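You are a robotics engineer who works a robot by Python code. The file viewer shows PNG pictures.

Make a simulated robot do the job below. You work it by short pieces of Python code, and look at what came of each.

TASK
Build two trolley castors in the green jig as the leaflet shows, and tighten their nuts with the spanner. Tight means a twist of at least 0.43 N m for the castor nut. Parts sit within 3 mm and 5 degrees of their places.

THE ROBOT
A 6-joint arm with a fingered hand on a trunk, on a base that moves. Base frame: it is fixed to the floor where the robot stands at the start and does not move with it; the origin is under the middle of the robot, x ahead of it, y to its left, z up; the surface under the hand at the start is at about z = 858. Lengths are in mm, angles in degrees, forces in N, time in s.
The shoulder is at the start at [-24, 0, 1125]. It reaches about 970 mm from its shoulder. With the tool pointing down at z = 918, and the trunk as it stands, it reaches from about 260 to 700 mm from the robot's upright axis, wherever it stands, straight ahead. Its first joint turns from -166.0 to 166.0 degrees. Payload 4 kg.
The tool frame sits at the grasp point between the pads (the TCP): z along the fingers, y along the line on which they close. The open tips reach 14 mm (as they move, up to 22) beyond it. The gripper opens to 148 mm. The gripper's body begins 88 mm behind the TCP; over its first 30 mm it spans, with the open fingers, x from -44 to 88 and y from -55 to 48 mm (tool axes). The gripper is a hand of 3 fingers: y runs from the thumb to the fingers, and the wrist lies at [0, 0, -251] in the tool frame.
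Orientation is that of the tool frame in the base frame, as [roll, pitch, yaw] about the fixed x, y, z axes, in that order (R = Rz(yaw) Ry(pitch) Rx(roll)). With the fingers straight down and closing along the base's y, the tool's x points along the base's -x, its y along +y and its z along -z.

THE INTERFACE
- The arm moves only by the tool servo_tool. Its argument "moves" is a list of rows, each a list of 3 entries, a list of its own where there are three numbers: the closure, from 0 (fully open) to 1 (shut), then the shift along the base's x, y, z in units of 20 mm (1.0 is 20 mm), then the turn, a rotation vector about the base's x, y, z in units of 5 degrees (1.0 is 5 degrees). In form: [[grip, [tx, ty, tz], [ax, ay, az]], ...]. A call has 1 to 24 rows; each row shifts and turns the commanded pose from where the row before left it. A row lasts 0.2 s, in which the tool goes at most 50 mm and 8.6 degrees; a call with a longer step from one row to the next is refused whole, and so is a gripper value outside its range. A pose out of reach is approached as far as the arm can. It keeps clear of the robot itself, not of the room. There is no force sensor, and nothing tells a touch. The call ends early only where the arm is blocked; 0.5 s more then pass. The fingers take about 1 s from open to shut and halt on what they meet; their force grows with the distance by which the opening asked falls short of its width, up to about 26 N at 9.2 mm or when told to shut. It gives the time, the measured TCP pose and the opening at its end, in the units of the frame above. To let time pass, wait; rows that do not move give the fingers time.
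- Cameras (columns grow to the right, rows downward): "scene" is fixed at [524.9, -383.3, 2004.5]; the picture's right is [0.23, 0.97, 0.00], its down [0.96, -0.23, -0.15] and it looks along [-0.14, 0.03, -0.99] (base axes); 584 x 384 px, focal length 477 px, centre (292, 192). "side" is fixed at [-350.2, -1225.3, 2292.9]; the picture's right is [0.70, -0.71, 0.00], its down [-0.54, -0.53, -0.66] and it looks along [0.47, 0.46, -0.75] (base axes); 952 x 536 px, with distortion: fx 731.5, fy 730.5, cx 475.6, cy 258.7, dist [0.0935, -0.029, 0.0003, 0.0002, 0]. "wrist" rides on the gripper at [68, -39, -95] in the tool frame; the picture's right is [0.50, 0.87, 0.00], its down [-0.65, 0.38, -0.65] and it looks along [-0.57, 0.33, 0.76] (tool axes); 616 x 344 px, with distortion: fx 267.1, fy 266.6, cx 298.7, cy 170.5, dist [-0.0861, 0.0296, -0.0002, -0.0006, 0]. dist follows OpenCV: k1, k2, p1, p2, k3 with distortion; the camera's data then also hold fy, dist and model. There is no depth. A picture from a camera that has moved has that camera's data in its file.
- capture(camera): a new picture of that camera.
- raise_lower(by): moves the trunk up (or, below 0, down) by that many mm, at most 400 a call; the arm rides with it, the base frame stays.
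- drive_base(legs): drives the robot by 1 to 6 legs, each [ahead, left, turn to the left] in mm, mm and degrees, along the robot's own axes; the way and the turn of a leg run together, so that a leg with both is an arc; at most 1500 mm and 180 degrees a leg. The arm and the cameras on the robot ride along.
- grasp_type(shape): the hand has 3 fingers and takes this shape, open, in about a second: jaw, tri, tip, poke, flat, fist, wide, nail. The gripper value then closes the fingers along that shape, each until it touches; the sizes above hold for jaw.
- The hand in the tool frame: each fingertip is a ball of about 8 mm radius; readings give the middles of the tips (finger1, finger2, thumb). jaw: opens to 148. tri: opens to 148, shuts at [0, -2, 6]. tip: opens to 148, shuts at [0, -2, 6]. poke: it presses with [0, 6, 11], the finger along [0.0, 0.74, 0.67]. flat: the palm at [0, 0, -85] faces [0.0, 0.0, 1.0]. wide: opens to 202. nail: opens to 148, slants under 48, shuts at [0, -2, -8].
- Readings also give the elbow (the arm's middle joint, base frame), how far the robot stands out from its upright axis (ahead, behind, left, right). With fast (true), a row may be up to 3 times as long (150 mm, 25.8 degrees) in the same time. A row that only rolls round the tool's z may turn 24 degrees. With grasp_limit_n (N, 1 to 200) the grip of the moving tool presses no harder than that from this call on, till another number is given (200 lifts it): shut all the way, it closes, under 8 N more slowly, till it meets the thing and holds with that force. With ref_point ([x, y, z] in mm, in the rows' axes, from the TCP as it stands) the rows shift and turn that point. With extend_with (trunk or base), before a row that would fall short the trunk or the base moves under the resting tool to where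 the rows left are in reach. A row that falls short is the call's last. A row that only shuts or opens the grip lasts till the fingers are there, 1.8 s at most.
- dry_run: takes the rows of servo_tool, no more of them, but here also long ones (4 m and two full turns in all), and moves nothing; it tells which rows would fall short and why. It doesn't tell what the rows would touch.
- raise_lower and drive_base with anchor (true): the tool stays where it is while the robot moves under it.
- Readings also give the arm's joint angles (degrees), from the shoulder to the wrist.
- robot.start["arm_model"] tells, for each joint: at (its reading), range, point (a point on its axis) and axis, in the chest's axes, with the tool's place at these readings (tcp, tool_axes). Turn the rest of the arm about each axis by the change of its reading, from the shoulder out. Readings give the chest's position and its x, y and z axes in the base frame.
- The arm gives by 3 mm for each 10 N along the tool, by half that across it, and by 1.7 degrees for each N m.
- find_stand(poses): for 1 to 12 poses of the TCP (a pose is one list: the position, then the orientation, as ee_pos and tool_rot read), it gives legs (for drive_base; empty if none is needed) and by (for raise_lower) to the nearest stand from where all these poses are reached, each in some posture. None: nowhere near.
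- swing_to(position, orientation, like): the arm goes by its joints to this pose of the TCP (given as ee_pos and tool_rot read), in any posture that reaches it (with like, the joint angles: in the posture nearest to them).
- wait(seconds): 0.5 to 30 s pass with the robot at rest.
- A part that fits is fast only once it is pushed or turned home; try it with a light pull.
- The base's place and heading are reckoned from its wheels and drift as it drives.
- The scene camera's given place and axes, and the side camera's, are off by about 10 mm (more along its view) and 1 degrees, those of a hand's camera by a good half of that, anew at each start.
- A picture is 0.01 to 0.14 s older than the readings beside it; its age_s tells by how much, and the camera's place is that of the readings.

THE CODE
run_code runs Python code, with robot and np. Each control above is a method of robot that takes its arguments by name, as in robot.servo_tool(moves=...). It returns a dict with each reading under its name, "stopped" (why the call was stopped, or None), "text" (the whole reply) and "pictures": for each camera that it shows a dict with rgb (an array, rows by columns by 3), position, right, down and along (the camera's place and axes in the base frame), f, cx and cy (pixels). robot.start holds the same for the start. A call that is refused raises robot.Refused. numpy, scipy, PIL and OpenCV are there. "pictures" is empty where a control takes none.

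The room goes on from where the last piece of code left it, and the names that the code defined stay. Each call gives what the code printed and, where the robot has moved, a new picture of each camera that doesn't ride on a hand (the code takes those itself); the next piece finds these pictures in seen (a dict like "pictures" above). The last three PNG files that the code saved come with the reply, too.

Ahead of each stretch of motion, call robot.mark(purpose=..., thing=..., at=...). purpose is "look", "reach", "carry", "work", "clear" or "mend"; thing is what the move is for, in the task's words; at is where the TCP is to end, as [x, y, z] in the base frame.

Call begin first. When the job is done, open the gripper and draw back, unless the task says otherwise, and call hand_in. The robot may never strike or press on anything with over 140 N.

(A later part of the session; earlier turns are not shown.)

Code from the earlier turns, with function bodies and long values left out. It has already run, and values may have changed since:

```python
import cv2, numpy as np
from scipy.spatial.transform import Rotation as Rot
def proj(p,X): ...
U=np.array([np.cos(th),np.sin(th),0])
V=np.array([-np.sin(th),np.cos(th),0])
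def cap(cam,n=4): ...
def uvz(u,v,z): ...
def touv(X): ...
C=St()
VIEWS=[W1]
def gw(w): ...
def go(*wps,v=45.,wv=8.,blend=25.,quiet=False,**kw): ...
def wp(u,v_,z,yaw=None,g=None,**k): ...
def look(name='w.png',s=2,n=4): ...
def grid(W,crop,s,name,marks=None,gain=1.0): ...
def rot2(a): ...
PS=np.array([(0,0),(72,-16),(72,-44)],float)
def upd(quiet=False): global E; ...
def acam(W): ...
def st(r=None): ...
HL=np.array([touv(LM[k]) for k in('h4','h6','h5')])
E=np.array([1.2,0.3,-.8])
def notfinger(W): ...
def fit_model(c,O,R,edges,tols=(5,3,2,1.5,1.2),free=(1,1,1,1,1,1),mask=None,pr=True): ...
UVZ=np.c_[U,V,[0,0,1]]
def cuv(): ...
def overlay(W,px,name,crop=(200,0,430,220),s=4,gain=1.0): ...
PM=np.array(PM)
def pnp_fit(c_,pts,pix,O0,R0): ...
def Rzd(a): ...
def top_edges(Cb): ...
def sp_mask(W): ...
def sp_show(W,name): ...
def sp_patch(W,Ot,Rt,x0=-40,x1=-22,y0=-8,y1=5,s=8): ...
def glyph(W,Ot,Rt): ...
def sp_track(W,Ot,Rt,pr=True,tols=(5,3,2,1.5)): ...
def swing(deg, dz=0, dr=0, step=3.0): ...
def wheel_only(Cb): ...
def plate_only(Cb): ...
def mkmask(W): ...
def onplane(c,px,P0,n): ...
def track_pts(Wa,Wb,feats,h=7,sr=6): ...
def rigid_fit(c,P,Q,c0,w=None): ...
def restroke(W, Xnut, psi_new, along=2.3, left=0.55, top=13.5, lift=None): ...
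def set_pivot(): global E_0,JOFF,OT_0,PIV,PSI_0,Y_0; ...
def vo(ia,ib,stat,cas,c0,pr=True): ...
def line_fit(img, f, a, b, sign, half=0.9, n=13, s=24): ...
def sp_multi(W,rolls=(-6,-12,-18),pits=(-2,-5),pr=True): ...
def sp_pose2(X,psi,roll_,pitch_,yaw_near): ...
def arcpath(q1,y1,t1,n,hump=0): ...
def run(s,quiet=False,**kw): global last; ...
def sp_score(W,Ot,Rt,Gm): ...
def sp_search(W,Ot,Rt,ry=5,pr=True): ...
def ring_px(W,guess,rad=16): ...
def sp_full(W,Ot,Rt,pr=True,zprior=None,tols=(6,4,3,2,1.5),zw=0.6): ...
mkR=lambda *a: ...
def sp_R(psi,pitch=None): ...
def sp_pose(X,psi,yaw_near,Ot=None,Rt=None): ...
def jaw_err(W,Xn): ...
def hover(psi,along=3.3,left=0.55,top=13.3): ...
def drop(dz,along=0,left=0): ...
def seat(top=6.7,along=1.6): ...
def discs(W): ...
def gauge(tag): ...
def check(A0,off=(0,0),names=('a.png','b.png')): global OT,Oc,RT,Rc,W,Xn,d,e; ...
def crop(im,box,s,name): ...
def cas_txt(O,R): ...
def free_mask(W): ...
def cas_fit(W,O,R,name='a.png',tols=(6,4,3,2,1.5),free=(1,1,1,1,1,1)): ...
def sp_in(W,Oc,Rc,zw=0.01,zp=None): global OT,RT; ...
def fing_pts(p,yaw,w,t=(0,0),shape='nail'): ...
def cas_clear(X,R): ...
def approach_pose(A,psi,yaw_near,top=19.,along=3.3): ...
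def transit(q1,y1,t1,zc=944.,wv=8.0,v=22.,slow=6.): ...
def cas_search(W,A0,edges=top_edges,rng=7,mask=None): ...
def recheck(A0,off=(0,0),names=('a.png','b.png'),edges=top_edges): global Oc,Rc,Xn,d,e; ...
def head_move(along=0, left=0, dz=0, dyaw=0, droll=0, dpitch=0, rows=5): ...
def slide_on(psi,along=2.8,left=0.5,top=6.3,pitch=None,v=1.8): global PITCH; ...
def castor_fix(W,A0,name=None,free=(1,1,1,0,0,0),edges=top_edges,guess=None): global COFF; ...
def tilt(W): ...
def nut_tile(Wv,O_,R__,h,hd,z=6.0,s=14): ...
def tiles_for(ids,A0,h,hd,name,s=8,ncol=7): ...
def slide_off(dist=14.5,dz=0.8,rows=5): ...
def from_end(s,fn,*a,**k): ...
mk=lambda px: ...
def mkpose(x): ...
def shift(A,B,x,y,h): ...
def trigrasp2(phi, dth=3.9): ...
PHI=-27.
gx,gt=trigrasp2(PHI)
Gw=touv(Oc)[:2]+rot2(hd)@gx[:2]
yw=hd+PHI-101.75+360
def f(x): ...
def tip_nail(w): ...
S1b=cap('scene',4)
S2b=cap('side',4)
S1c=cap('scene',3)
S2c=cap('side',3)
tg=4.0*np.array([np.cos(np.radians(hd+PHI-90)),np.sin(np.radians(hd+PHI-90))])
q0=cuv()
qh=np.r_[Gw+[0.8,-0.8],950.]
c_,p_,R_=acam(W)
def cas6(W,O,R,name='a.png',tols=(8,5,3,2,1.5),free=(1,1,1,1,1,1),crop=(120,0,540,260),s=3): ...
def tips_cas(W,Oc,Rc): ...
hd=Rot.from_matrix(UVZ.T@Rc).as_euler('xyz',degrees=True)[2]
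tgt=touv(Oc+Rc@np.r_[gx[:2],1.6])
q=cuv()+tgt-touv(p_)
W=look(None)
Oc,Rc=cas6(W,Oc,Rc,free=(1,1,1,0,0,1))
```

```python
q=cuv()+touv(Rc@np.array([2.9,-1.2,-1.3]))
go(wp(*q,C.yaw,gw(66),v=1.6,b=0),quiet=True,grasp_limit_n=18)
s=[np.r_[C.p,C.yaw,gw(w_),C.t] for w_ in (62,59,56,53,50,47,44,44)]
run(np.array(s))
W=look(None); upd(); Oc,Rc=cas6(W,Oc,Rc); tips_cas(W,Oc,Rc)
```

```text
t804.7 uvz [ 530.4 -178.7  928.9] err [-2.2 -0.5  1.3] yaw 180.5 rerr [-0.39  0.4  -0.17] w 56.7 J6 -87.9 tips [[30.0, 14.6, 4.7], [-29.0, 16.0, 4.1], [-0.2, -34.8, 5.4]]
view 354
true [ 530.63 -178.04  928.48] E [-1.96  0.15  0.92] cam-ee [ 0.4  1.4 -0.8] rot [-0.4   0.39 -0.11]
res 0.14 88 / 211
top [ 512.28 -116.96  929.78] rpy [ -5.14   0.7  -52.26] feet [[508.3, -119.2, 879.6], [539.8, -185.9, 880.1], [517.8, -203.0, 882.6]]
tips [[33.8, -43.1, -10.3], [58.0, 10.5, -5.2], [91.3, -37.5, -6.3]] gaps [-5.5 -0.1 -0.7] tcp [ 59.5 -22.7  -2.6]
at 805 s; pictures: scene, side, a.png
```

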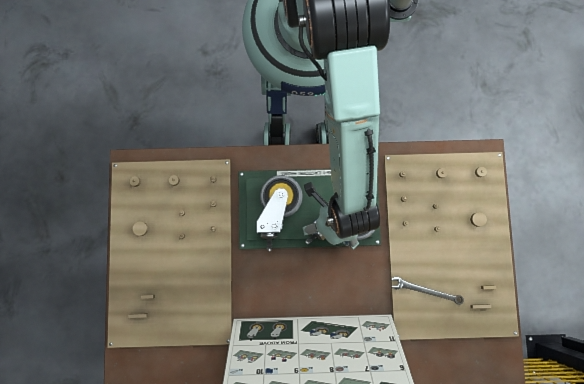

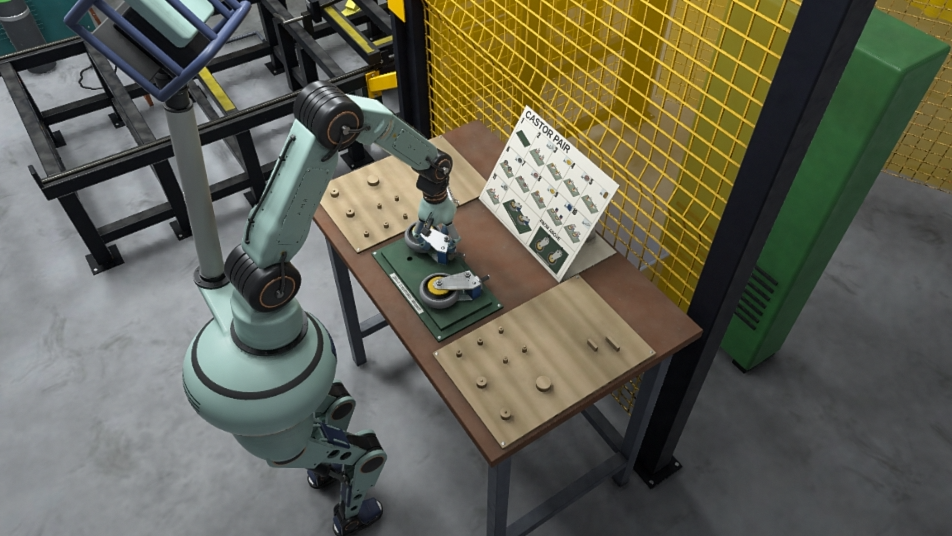

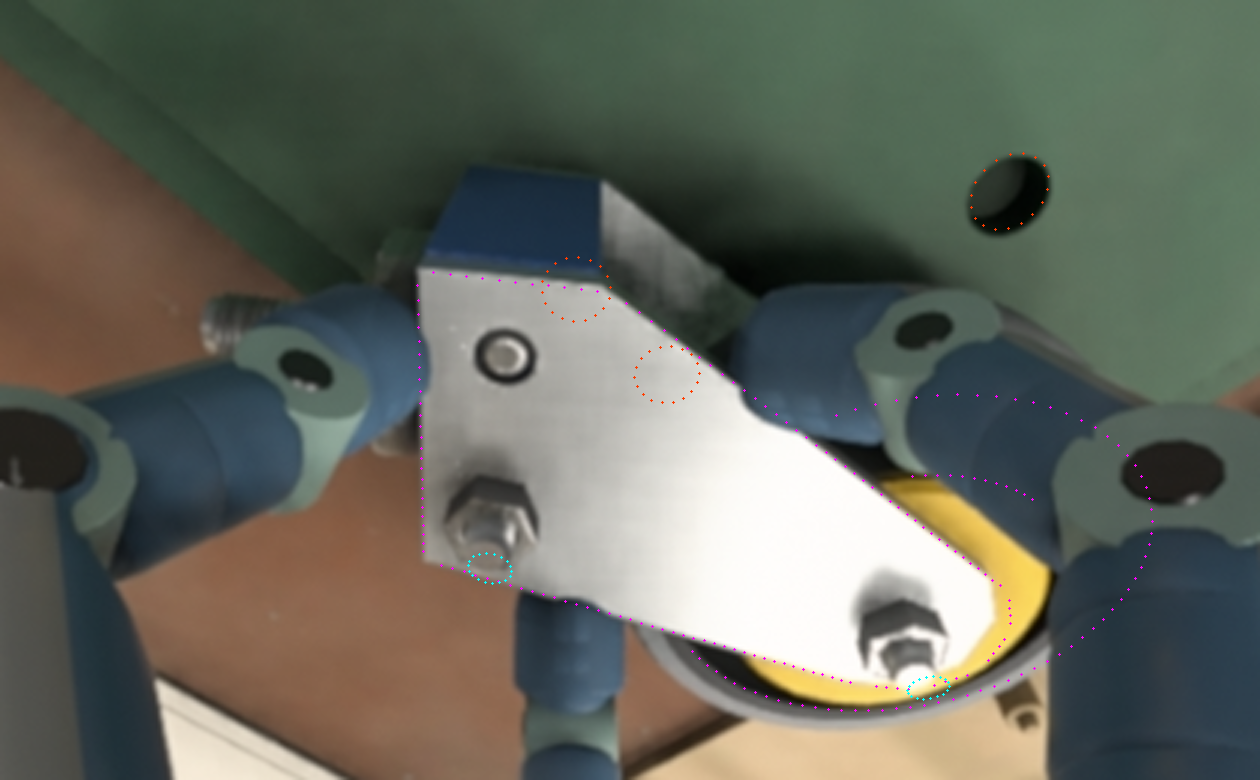

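```python
def top_edges2(Cb):
    P,T=top_edges(Cb); a=np.radians(np.arange(0,360,15))
    return np.vstack([P,np.c_[72+4.45*np.cos(a),-44+4.45*np.sin(a),0*a]]),np.vstack([T,np.c_[-np.sin(a),np.cos(a),0*a]])
def cas6(W,O,R,name='a.png',tols=(5,3,2,1.5),free=(1,1,1,1,1,1),crop=(120,0,540,260),s=3):
    c_,p_,R_=acam(W); nf=notfinger(W)
    def mk(px):
        px=np.asarray(px); return nf(px)&~((px[:,1]>100)&((px[:,0]<215)|(px[:,0]>466)))&~((px[:,0]>395)&(px[:,1]<(px[:,0]-395)*0.75+128))
    O,R,px=fit_model(c_,O,R,top_edges2,tols,free,mask=mk); cas_txt(O,R)
    a=np.radians(np.arange(0,360,20)); holes=np.array([uvz(h[0]+7*np.cos(x),h[1]+7*np.sin(x),869.8) for h in HL for x in a])
    ex=np.array([[h[0]+3.2*np.cos(x),h[1]+3.2*np.sin(x),10.8] for h in PS[:2] for x in a])
    if name: overlay(W,[px,proj(c_,O+ex@R.T),proj(c_,holes)],name,crop,s)
    return O,R
c_,p_,R_=acam(W)
pts=np.array([[84,-56,0],[60,-56,0],[84,-4,0],[72,-44,0],[-10.7,-13.1,0],[-15.7,-3.7,0]],float); pix=np.array([(419,268),(603,285),(425,560),(505,356),(993,580),(995,622)])/3+[120,0]-1/3
O,R=pnp_fit(c_,pts,pix,uvz(512.7,-117.5,926.8),UVZ@Rzd(-50.5))
Oc,Rc=cas6(W,O,R,tols=(3,2,1.5)); tips_cas(W,Oc,Rc)
print('before:'); O_,R__=cas6(VIEWS[353],uvz(512.7,-117.5,926.8),UVZ@Rzd(-50.5),name=None,tols=(3,2,1.5))
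```

```text
pnp 0.51
res 0.16 127 / 236
top [ 514.2  -116.21  925.64] rpy [  1.08  -0.36 -51.37] feet [[515.1, -115.9, 875.3], [547.6, -182.1, 875.4], [525.7, -199.6, 874.9]]
tips [[32.4, -46.4, -2.0], [57.5, 7.1, -3.2], [90.0, -41.3, 0.3]] gaps [-1.9 -3.6 -2. ] tcp [ 58.6 -25.7   3. ]
before:
res 0.22 153 / 237
top [ 513.02 -117.32  925.99] rpy [  1.03  -0.34 -50.4 ] feet [[513.9, -117.0, 875.6], [547.5, -182.7, 875.7], [525.9, -200.5, 875.2]]
at 805 s; pictures: a.png
```

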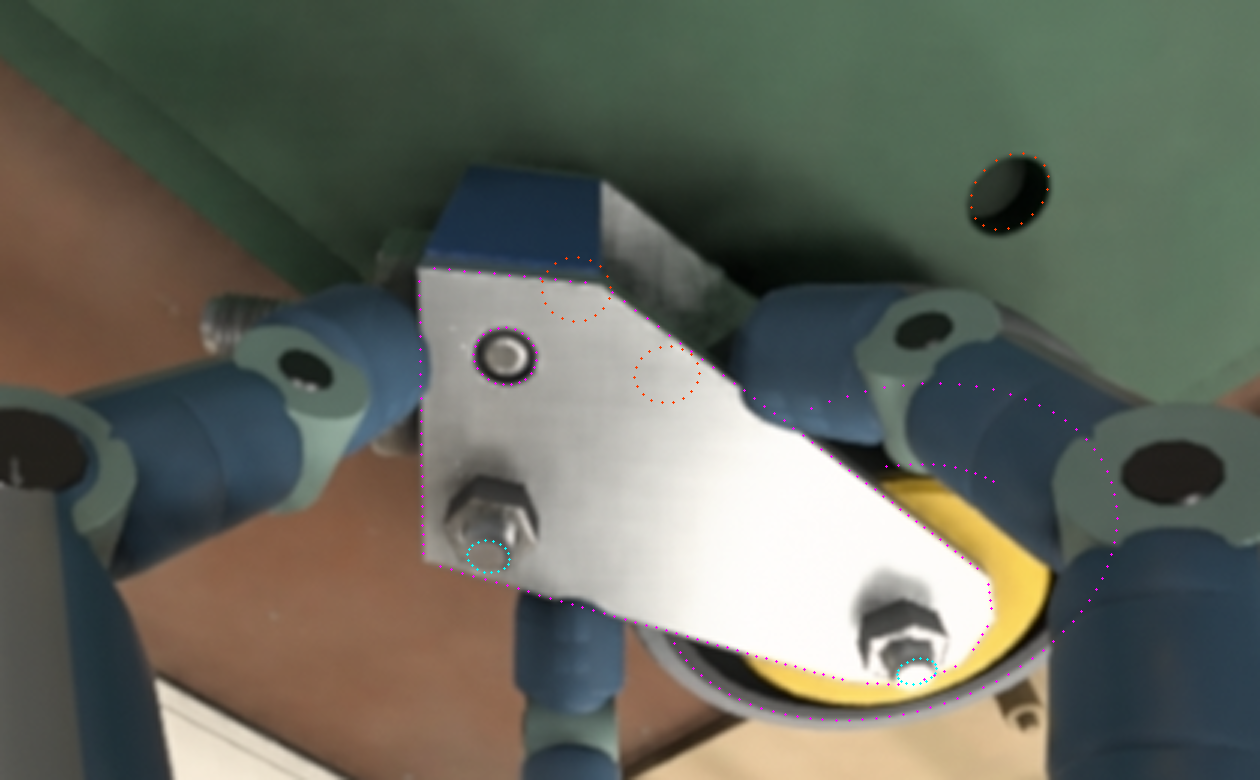

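```python
CT=(R_.T@(Oc-p_),R_.T@Rc)
def cas_now(name='a.png',tols=(5,3,2,1.5)):
    global W,Oc,Rc,CT,c_,p_,R_
    W=look(None); upd(); c_,p_,R_=acam(W); Oc,Rc=cas6(W,p_+R_@CT[0],R_@CT[1],name,tols); CT=(R_.T@(Oc-p_),R_.T@Rc); tips_cas(W,Oc,Rc)
robot.mark(purpose='mend',thing='left castor, back into the jig',at=list(uvz(515,-166,923)))
go(wp(*(cuv()+[0,0,6.5]),C.yaw,C.g,v=2.2))
cas_now()
```

```text
t805.8 uvz [ 530.2 -177.2  934.2] err [-2.4  0.9  0.1] yaw 180.5 rerr [-0.1   0.47 -0.17] w 36.3 J6 -88.7 tips [[6.6, 4.1, -4.2], [-7.0, 3.4, -4.0], [0.5, -15.6, -0.7]]
view 355
true [ 530.43 -177.5   935.98] E [-2.16  0.69  1.92] cam-ee [ 0.5 -0.5  3.6] rot [-0.08  0.34 -0.18]
res 0.38 35 / 235
top [ 512.88 -117.7   937.14] rpy [ -7.82  -0.96 -53.24] feet [[507.9, -122.5, 887.2], [538.2, -189.6, 890.6], [516.0, -206.2, 894.4]]
tips [[51.7, -25.9, -1.6], [58.0, -13.9, -0.3], [72.3, -28.3, -4.5]] gaps [-29.5 -23.8 -19.7] tcp [ 58.4 -21.2  -5.1]
at 806 s; pictures: scene, side, a.png
```

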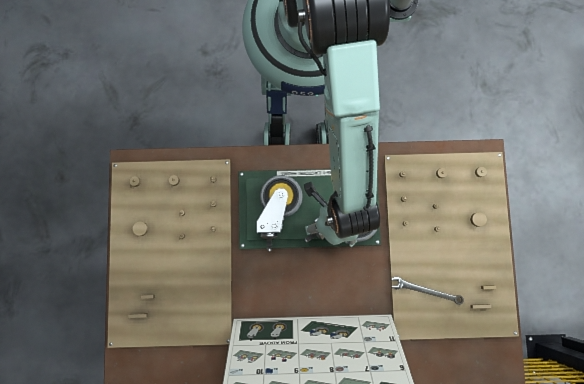

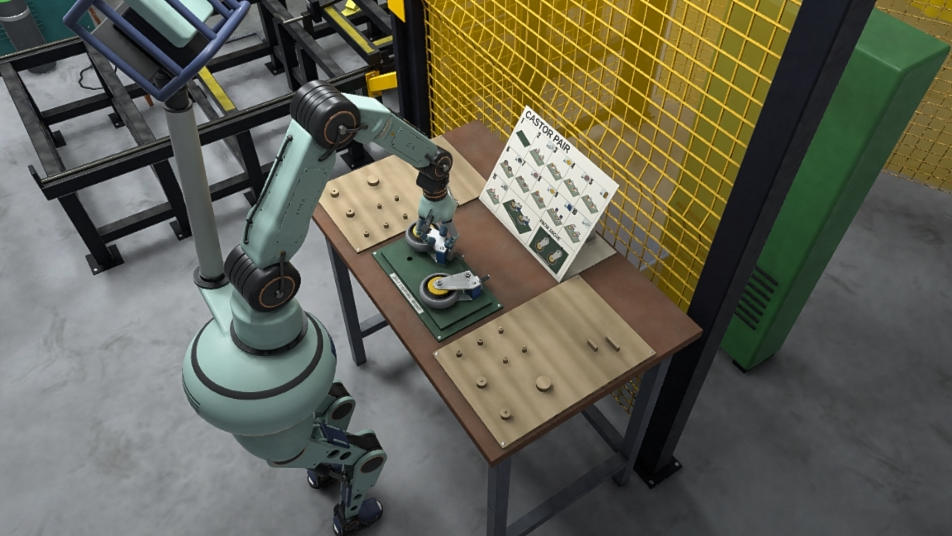

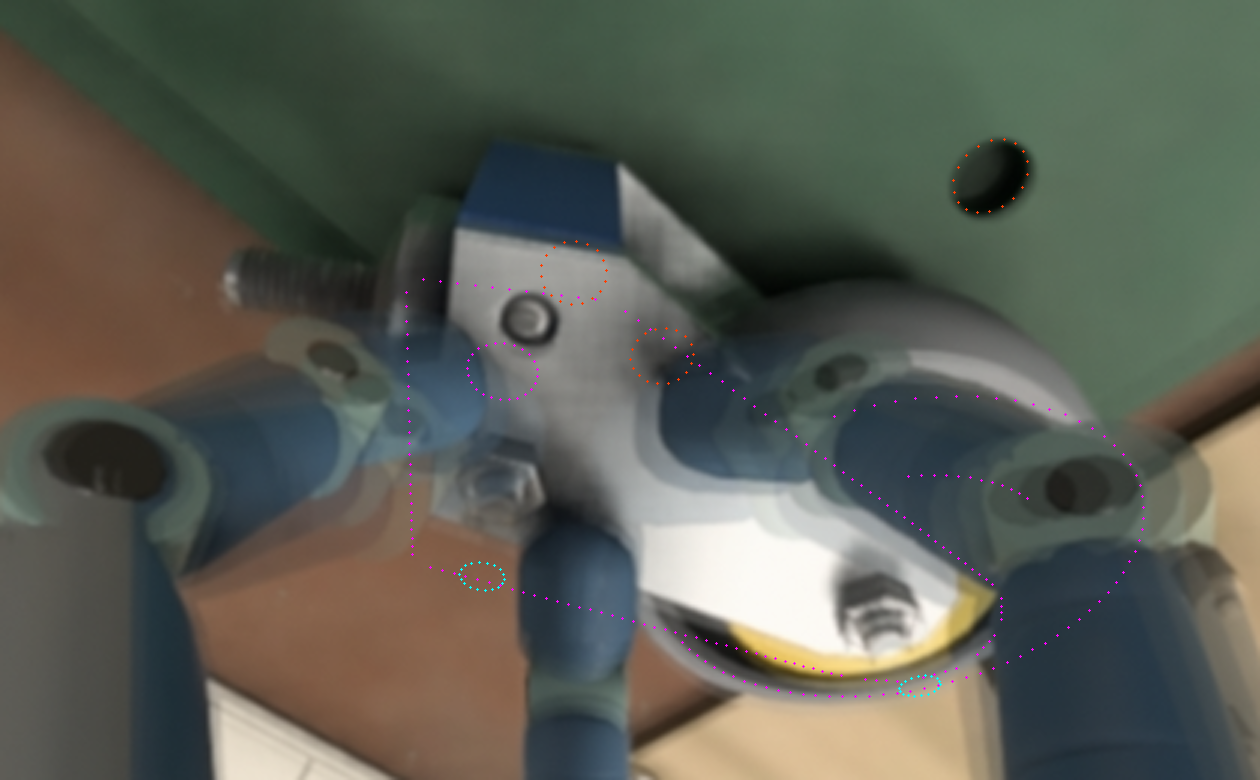

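```python
import inspect, time
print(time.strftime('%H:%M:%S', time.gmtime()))
W=look('v356')
st()
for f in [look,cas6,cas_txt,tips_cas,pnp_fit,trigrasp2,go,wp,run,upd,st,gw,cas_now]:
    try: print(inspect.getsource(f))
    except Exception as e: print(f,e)
```

```text
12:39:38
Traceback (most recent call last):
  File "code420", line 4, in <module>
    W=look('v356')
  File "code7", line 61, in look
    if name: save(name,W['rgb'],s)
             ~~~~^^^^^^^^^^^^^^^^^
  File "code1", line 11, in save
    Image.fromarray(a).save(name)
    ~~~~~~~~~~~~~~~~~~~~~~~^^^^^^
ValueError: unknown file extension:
at 806 s; pictures: none, as the robot has not moved
```

```python
W=look('w.png')
st()
print(len(VIEWS))
```

```text
view 357
t805.8 uvz [ 530.2 -177.2  934.2] err [-2.4  0.9  0.1] yaw 180.5 rerr [-0.1   0.47 -0.17] w 36.3 J6 -88.7 tips [[6.6, 4.1, -4.2], [-7.0, 3.4, -4.0], [0.5, -15.6, -0.7]]
358
at 806 s; pictures: w.png
```

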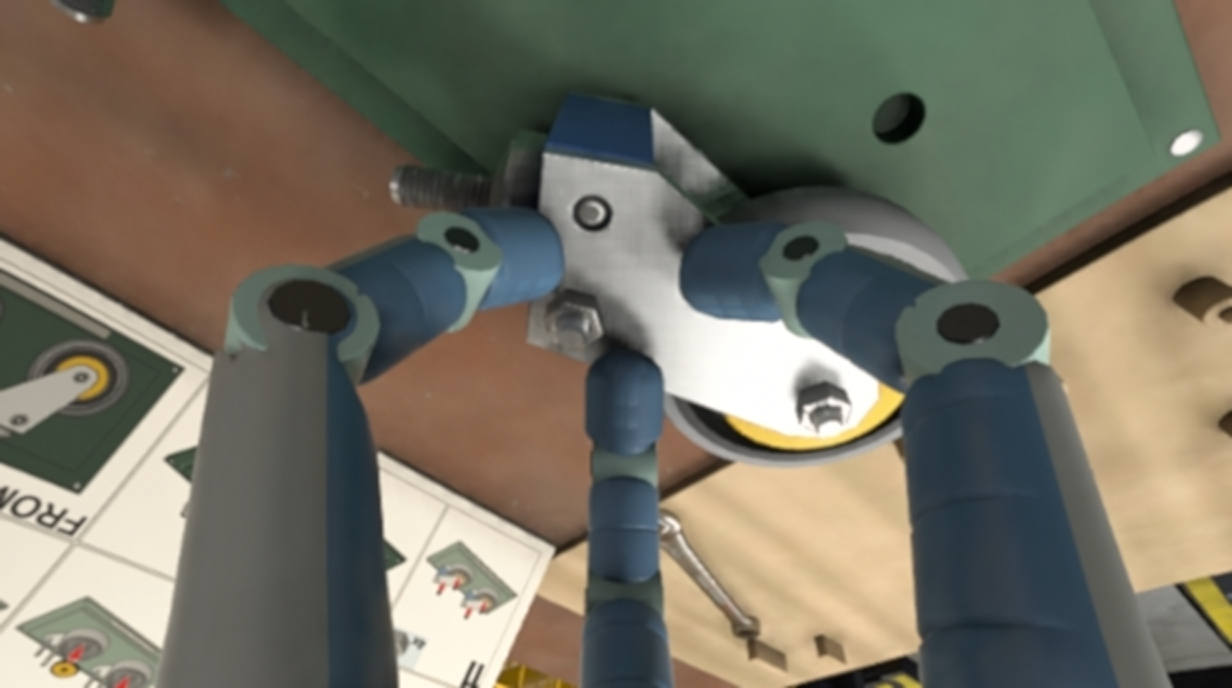

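```python
last=robot.wait(seconds=0.5); st()
W=look('w.png',s=2); upd()
print(PM,PS,HL)
print(Oc,Rc); cas_txt(Oc,Rc)
```

```text
t806.5 uvz [ 531.2 -177.8  941. ] err [-1.3  0.3  6.9] yaw 180.5 rerr [ 0.16  0.22 -0.07] w 44.6 J6 -89.5 tips [[23.8, 13.6, 4.6], [-23.0, 13.2, 3.4], [0.7, -29.6, 5.6]]
view 358
true [ 530.91 -178.23  940.32] E [-1.68 -0.05  6.27] cam-ee [-0.7 -0.8 -1.4] rot [ 0.25  0.33 -0.17]
[[  3.4  15.8]
 [ 84.   -4. ]
 [ 84.  -56. ]
 [ 60.  -56. ]
 [-10.7 -13.1]
 [-15.7  -3.7]
 [-15.7   7.8]
 [ -7.6  15.2]] [[  0.   0.]
 [ 72. -16.]
 [ 72. -44.]] [[ 456.82707376 -141.3710563   869.82771224]
 [ 528.63919228 -157.04064368  869.30165039]
 [ 528.6242075  -184.82362694  869.25609105]]
[ 478.15997707 -219.68162205  937.13671694] [[ 0.42270147  0.89877449  0.1163094 ]
 [-0.90611306  0.4167532   0.07263535]
 [ 0.01681049 -0.13609254  0.9905535 ]]
top [ 512.88 -117.7   937.14] rpy [ -7.82  -0.96 -53.24] feet [[507.9, -122.5, 887.2], [538.2, -189.6, 890.6], [516.0, -206.2, 894.4]]
at 807 s; pictures: scene, side, w.png
```

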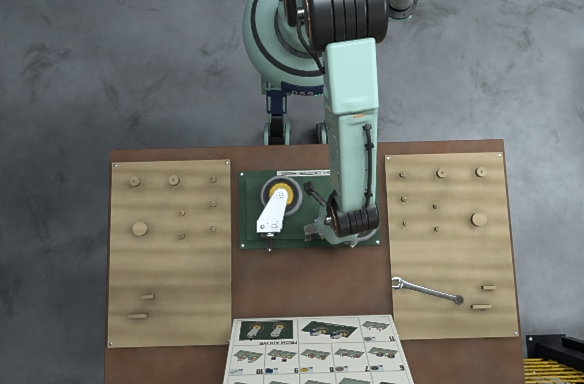

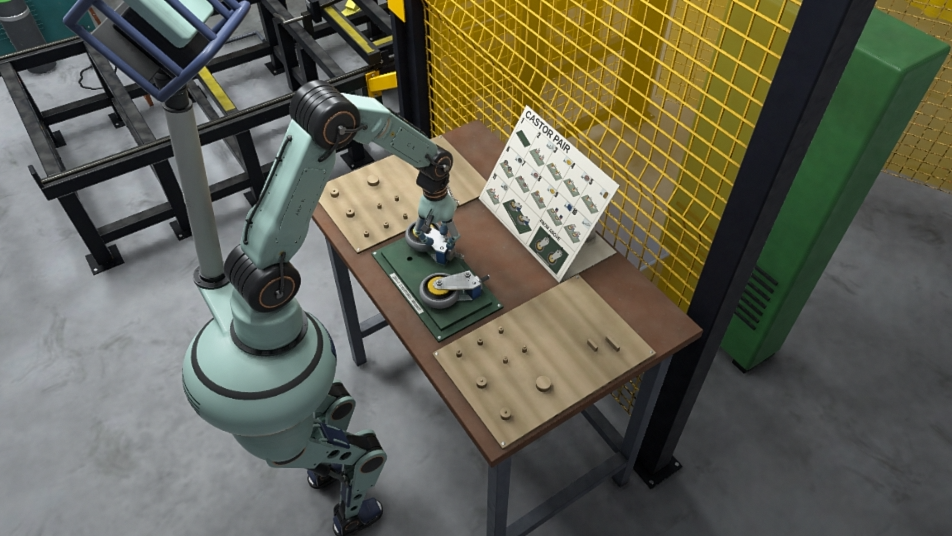

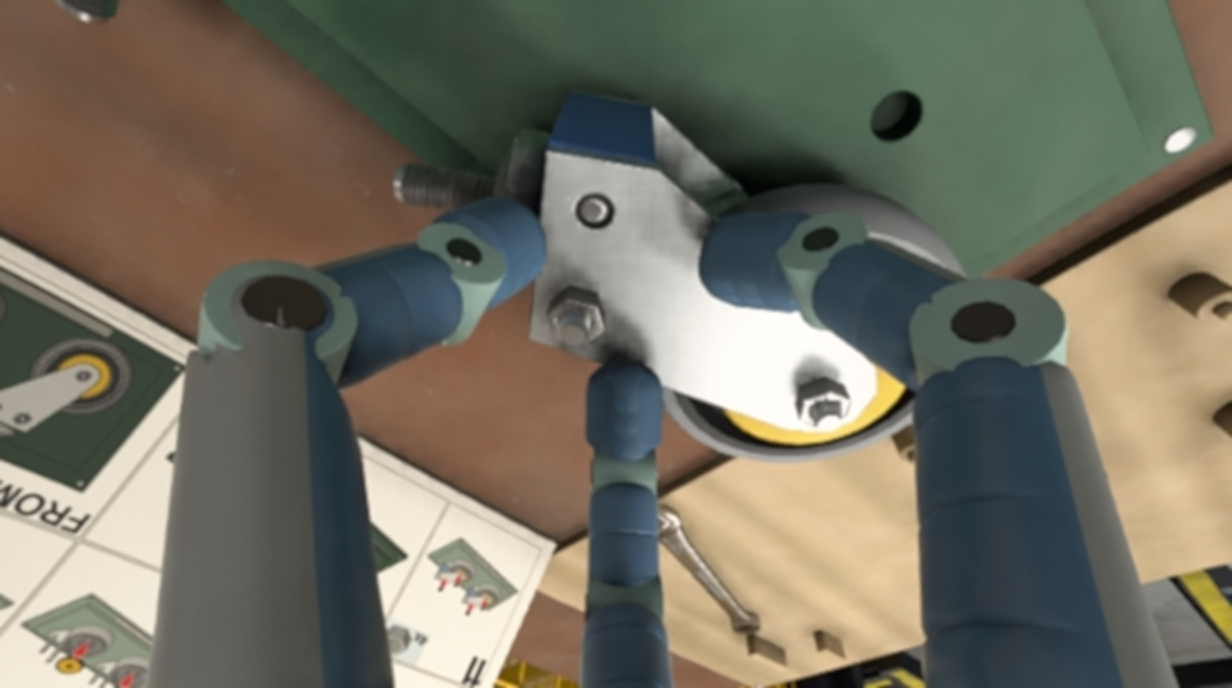

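```python
robot.mark(purpose="mend",thing="left castor",at=list(uvz(532.6,-178.2,946)))
go(wp(532.6,-178.2,944,b=0,v=6),wp(532.6,-178.2,946,g=gw(78),v=3))
last=robot.wait(seconds=0.5); st()
W=look('w.png',s=2); upd()
grid(W,(220,20,500,250),4,'g.png')
```

```text
t807.6 uvz [ 530.1 -179.   946.5] err [-2.5 -0.8  0.5] yaw 180.5 rerr [0.02 0.39 0.23] w 77.7 J6 -89.9 tips [[40.6, 22.6, 5.7], [-41.2, 24.0, 6.0], [0.0, -46.6, 6.1]]
t808.1 uvz [ 530.  -179.   946.4] err [-2.6 -0.8  0.4] yaw 180.5 rerr [0.02 0.39 0.23] w 78.1 J6 -89.8 tips [[41.4, 23.6, 4.6], [-41.2, 24.0, 6.0], [0.0, -46.6, 6.1]]
view 359
true [ 529.5  -178.79  946.76] E [-3.1  -0.59  0.76] cam-ee [-0.9  0.5  0.7] rot [-0.07  0.51  0.32]
at 808 s; pictures: scene, side, w.png, g.png
```

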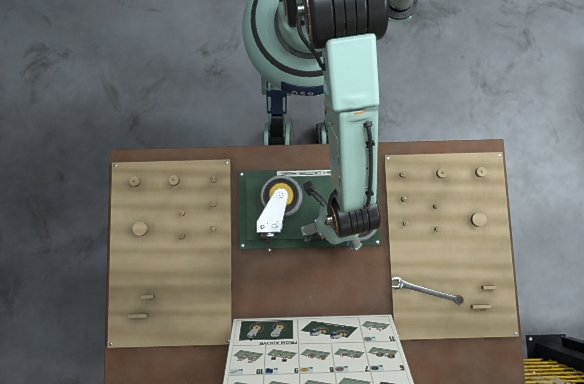

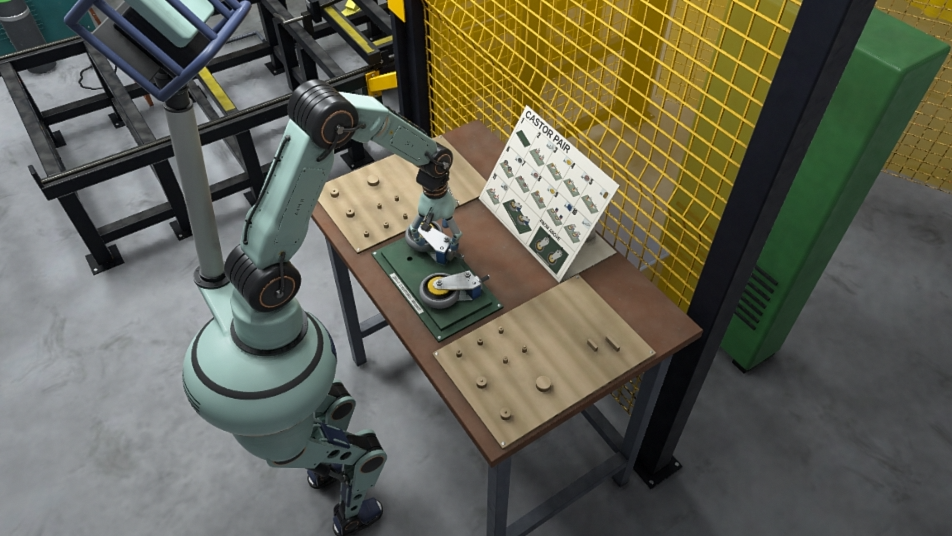

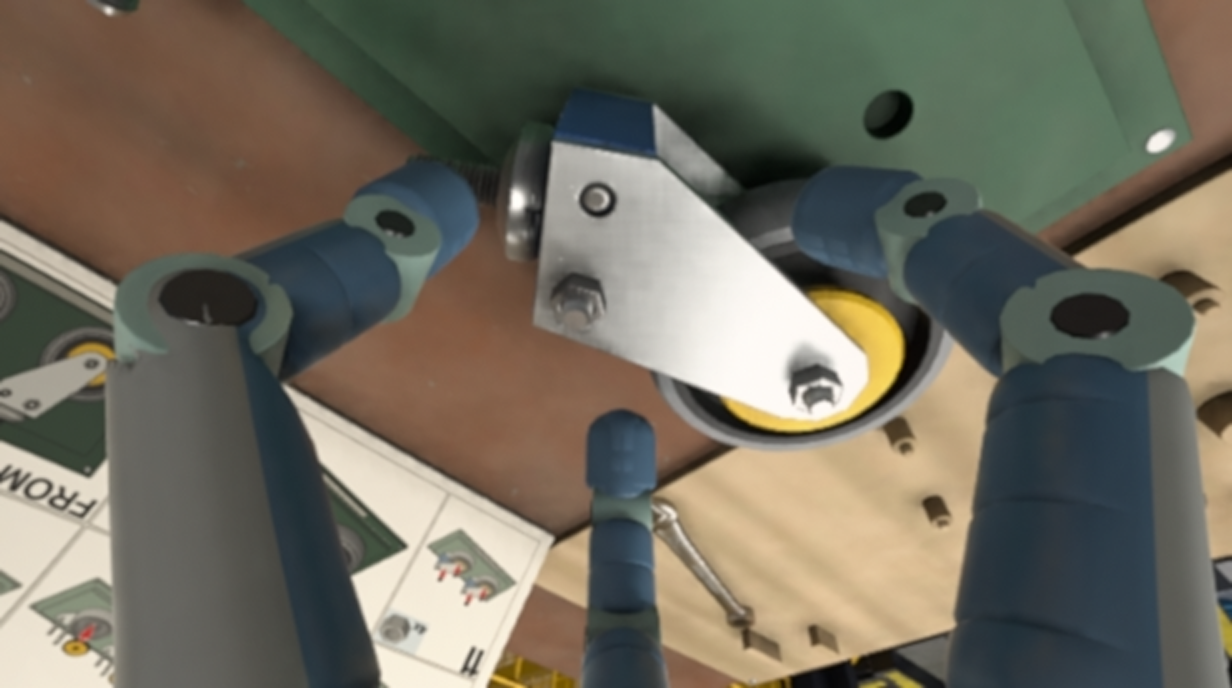

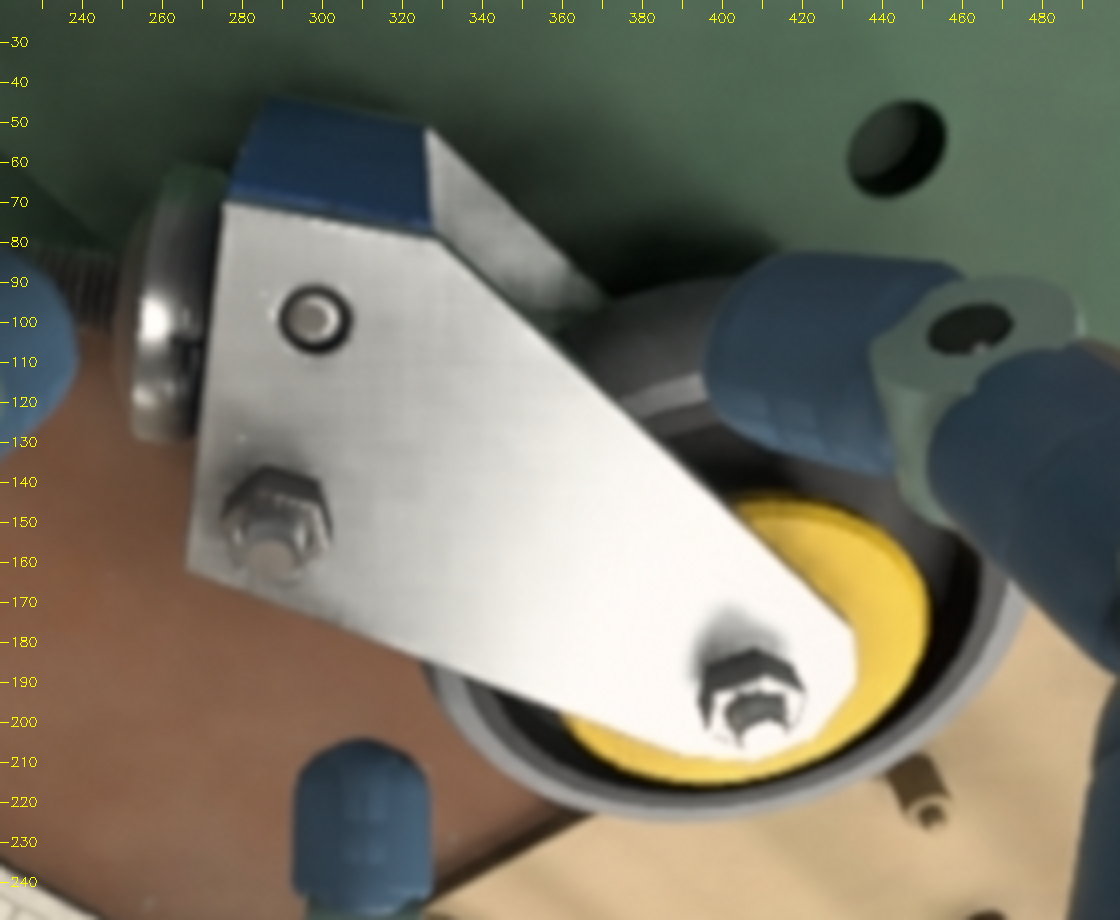

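```python
c_,p_,R_=acam(W)
pts=np.array([[84,-4,0],[84,-56,0],[60,-56,0],[-10.7,-13.1,0],[72,-44,0],[-7.6,15.2,0]])
pix=np.array([[266.5,161.5],[275.7,71],[329.5,79.5],[432.5,176.5],[298,99],[410,209.5]])
R0=UVZ@Rot.from_euler('z',-52,degrees=True).as_matrix()
Oc,Rc=pnp_fit(c_,pts[:5],pix[:5],uvz(514,-116,926),R0); cas_txt(Oc,Rc)
Oc,Rc=cas6(W,Oc,Rc,'a.png',tols=(3,2,1.5)); tips_cas(W,Oc,Rc)
```

```text
pnp 0.69
top [ 516.93 -114.63  924.99] rpy [ -0.39  -0.25 -55.79] feet [[516.8, -115.0, 874.6], [544.0, -183.5, 875.0], [520.9, -199.3, 875.2]]
res 0.16 175 / 237
top [ 517.13 -114.84  926.02] rpy [ 1.000e-02 -2.100e-01 -5.607e+01] feet [[517.2, -115.0, 875.6], [544.2, -183.7, 875.9], [520.9, -199.3, 875.9]]
tips [[23.3, -55.6, 14.8], [53.1, 21.4, 12.5], [103.7, -42.6, 17.5]] gaps [10.7  9.3 11.7] tcp [ 60.  -25.4  20.5]
at 808 s; pictures: a.png
```

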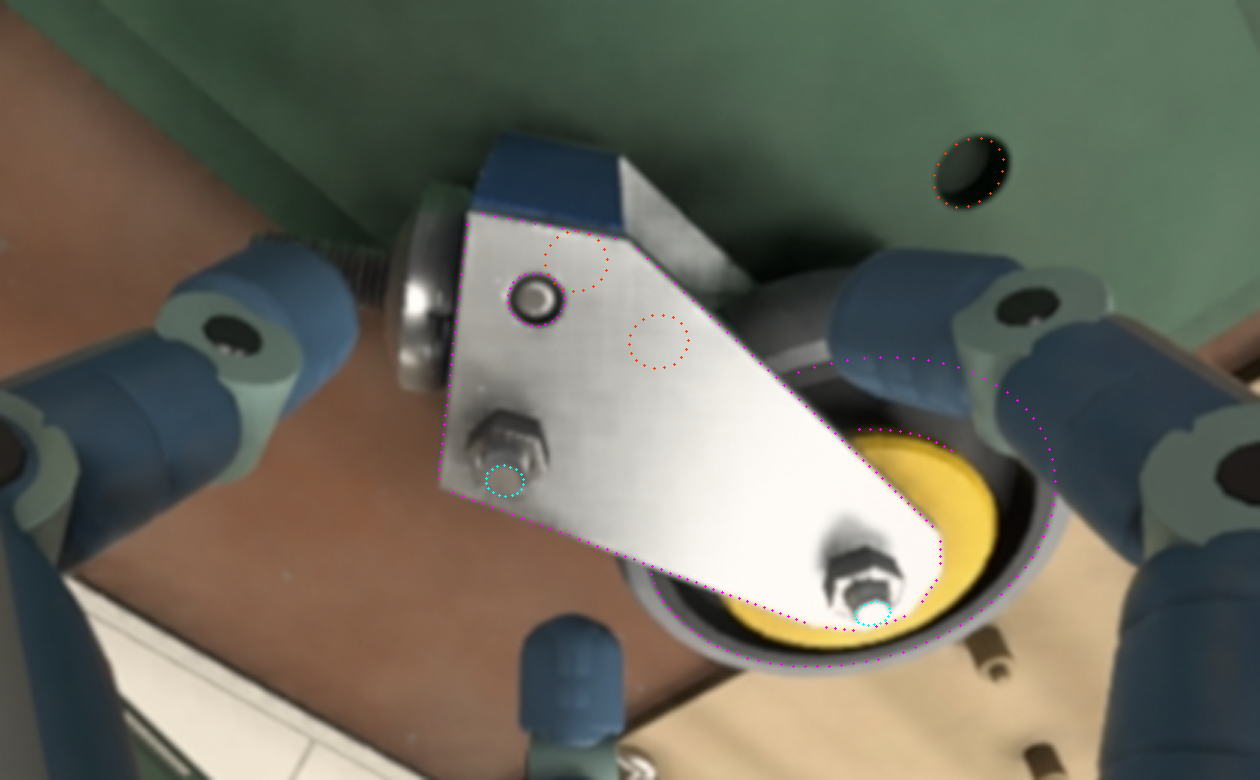

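```python
for phi in (-27,-30,-33,-36,-39):
    x,T=trigrasp2(phi)
    T=np.array(T); print(phi,x.round(1),T.round(1).tolist(),'r f2,f1',np.hypot(*T[0]).round(1),np.hypot(*T[2]).round(1),'thumb zmin',(np.sqrt(max(26.75**2-(T[1,1]+30)**2,0))-25.2).round(1))
for i in range(350,356):
    print(i,VIEWS[i]['r']['fingertips'],VIEWS[i]['r']['width'],touv(VIEWS[i]['r']['ee_pos']).round(1),touv(VIEWS[i]['cmd'][0]).round(1),VIEWS[i]['cmd'][1:])
print(C.t,U,V,UVZ)
```

```text
-27 [ 56.1 -24.7  36.3] [[54.2, 11.5], [92.0, -43.0], [25.7, -44.5]] r f2,f1 55.5 51.4 thumb zmin -1.8
-30 [ 56.8 -25.8  36.7] [[56.8, 10.9], [92.0, -46.1], [25.0, -44.1]] r f2,f1 57.9 50.8 thumb zmin -3.8
-33 [ 57.5 -26.9  37.2] [[59.5, 10.3], [92.0, -49.3], [24.4, -43.8]] r f2,f1 60.4 50.1 thumb zmin -6.6
-36 [ 58.3 -28.   37.8] [[62.2, 9.6], [92.0, -52.5], [23.8, -43.4]] r f2,f1 63.0 49.4 thumb zmin -10.7
-39 [ 59.  -29.2  38.5] [[65.1, 8.9], [92.0, -55.8], [23.1, -43.0]] r f2,f1 65.7 48.8 thumb zmin -18.3
350 [[73.5, 42.1, 5.3], [-70.9, 41.0, 6.1], [-0.2, -82.2, 5.9]] 148.0 [594.1  43.7 874.4] [596.6  44.  874.7] (237.01930717142847, 0.0)
351 [[70.8, 41.0, 5.7], [-70.9, 41.0, 6.1], [-0.2, -82.2, 5.9]] 147.9 [593.6  45.  907. ] [596.6  44.  906.7] (237.01930717142847, 0.0)
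352 [[33.0, 19.0, 5.9], [-33.2, 18.8, 5.6], [0.0, -42.6, 6.7]] 65.6 [ 529.1 -181.3  950.5] [ 531.  -178.5  950. ] (180.13971987337635, 0.5135135135135135)
353 [[39.7, 22.0, 6.0], [-39.0, 22.4, 5.6], [-0.8, -45.8, 5.9]] 74.0 [ 528.7 -174.9  929.9] [ 531.7 -175.2  928.9] (180.47143118271944, 0.4932432432432432)
354 [[30.0, 14.6, 4.7], [-29.0, 16.0, 4.1], [-0.2, -34.8, 5.4]] 56.7 [ 530.4 -178.7  928.9] [ 532.6 -178.2  927.6] (180.47143118271944, 0.7027027027027026)
355 [[6.6, 4.1, -4.2], [-7.0, 3.4, -4.0], [0.5, -15.6, -0.7]] 36.3 [ 530.2 -177.2  934.2] [ 532.6 -178.2  934.1] (180.47143118271944, 0.7027027027027026)
[-3.91418387 -0.82411446] [ 0.97904547 -0.20364175  0.        ] [0.20364175 0.97904547 0.        ] [[ 0.97904547  0.20364175  0.        ]
 [-0.20364175  0.97904547  0.        ]
 [ 0.          0.          1.        ]]
at 808 s; pictures: none, as the robot has not moved
```

```python
PHI=-31
gx,T=trigrasp2(PHI); T=np.array(T)
hd=Rot.from_matrix(UVZ.T@Rc).as_euler('xyz',degrees=True)[2]
dep=np.array([-5.2,-4.0,-4.2]) # f2, thumb, f1
pl=np.linalg.solve(np.c_[T,np.ones(3)],dep)
gr=rot2(hd)@pl[:2]   # slope along u,v
tt=np.degrees([gr[1],-gr[0]])-np.array([-0.07,0.51])
Ou=touv(Oc); tc=Ou[:2]+rot2(hd)@gx[:2]; zc=926.1+pl@np.r_[gx[:2],1]+5.6
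yw=(hd+PHI-101.75)%360-0.3
print(gx,tt,tc,zc,yw)
cmd=np.r_[tc,zc]-np.array([E[0],E[1],0.5])
robot.mark(purpose="mend",thing="left castor",at=list(uvz(*cmd)))
go(wp(cmd[0],cmd[1],cmd[2]+12,yw,t=tt,g=gw(76),v=8,b=4),wp(*cmd,v=6),wv=4)
W=look(None); upd(); c_,p_,R_=acam(W)
Oc,Rc=cas6(W,Oc,Rc,'a.png',tols=(4,2,1.5)); tips_cas(W,Oc,Rc)
```

```text
[ 57.06712308 -26.1521323   36.85386087] [-0.65271505  0.35176384] [ 527.29048416 -176.78654153] 927.2179567224454 170.88106538881345
t809.6 uvz [ 527.6 -174.2  928.1] err [-2.8  2.   1.4] yaw 170.9 rerr [0.11 0.52 0.22] w 76.0 J6 -86.3 tips [[40.8, 24.1, 4.6], [-40.1, 23.5, 6.2], [0.6, -46.1, 5.6]]
view 360
true [ 527.89 -174.39  927.55] E [-2.5   1.81  0.83] cam-ee [ 0.5 -0.4 -1.1] rot [0.22 0.62 0.23]
res 0.13 154 / 236
top [ 517.49 -113.8   926.16] rpy [  1.34   0.28 -55.53] feet [[518.3, -112.9, 875.8], [545.9, -181.3, 875.1], [522.8, -197.2, 874.4]]
tips [[13.9, -48.0, -1.5], [56.8, 20.5, -5.9], [94.8, -50.6, -2.3]] gaps [9.  9.3 2.8] tcp [ 55.8 -25.7   2.3]
at 810 s; pictures: scene, side, a.png
```

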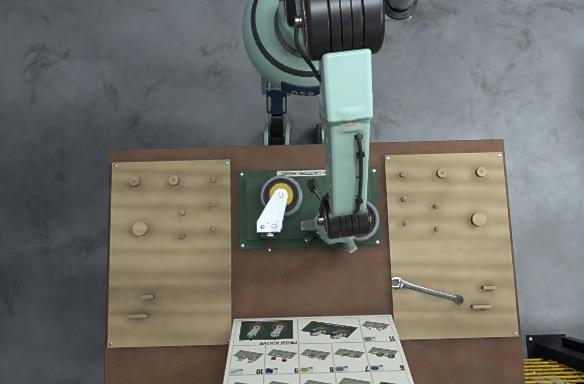

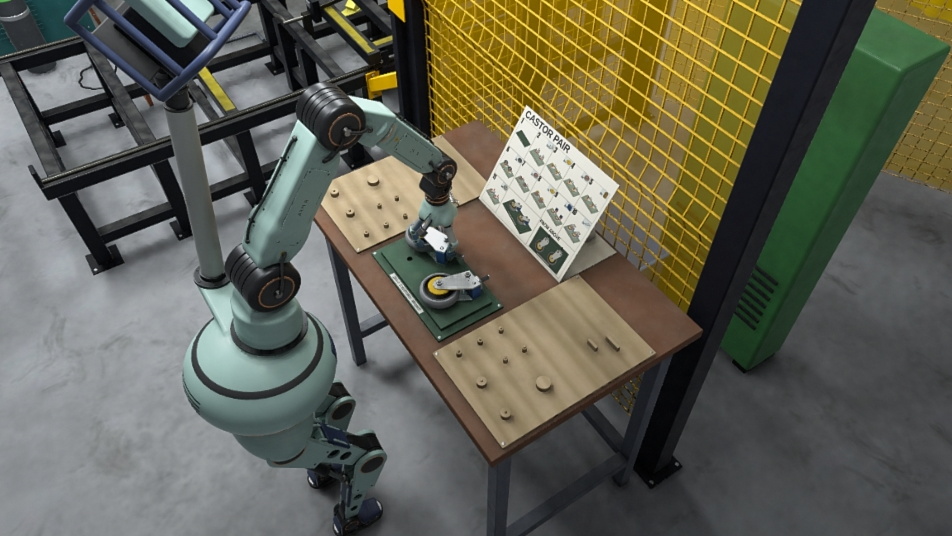

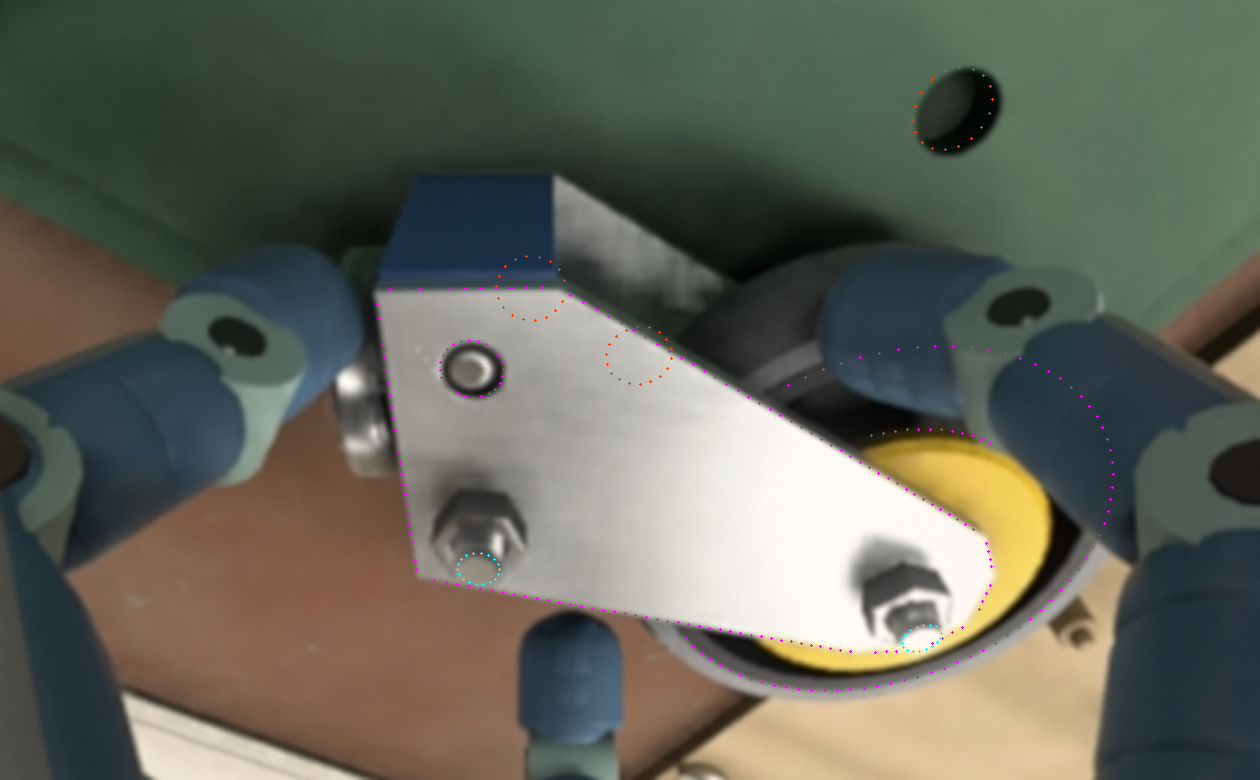

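```python
q=cuv()+np.r_[1.4,-4.0,-1.3]
robot.mark(purpose="mend",thing="left castor",at=list(uvz(*q)))
go(wp(*q,g=gw(70),v=3,b=0),dict(g=gw(64)),dict(g=gw(58)),dict(g=gw(50)),grasp_limit_n=12)
last=robot.wait(seconds=0.5); st()
W=look(None); upd(); c_,p_,R_=acam(W)
Oc,Rc=cas6(W,Oc,Rc,'a.png',tols=(6,4,2,1.5)); tips_cas(W,Oc,Rc)
```

```text
t812.3 uvz [ 530.5 -178.   925.3] err [-1.3  2.2 -0.1] yaw 170.9 rerr [-0.28  0.41  0.12] w 53.5 J6 -85.8 tips [[27.6, 15.3, 5.0], [-29.3, 15.5, 5.4], [0.3, -34.1, 5.1]]
t812.8 uvz [ 530.5 -178.2  925.4] err [-1.3  2.  -0. ] yaw 170.9 rerr [-0.18  0.41  0.12] w 53.5 J6 -86.0 tips [[27.2, 15.9, 4.7], [-29.3, 15.5, 5.4], [0.3, -34.1, 5.1]]
view 361
true [ 530.45 -177.8   925.06] E [-1.34  2.4  -0.35] cam-ee [-0.1  0.8 -0.7] rot [-0.2   0.58  0.23]
res 0.53 57 / 236
top [ 517.1  -111.1   927.98] rpy [ -0.28  -0.51 -55.54] feet [[517.2, -111.6, 877.6], [544.7, -180.0, 878.3], [521.6, -195.9, 878.4]]
tips [[34.7, -41.6, -7.9], [64.6, 6.3, -9.6], [91.4, -44.9, -8.5]] gaps [-7.2 -2.7 -0.6] tcp [ 62.5 -26.7  -3.6]
at 813 s; pictures: scene, side, a.png
```

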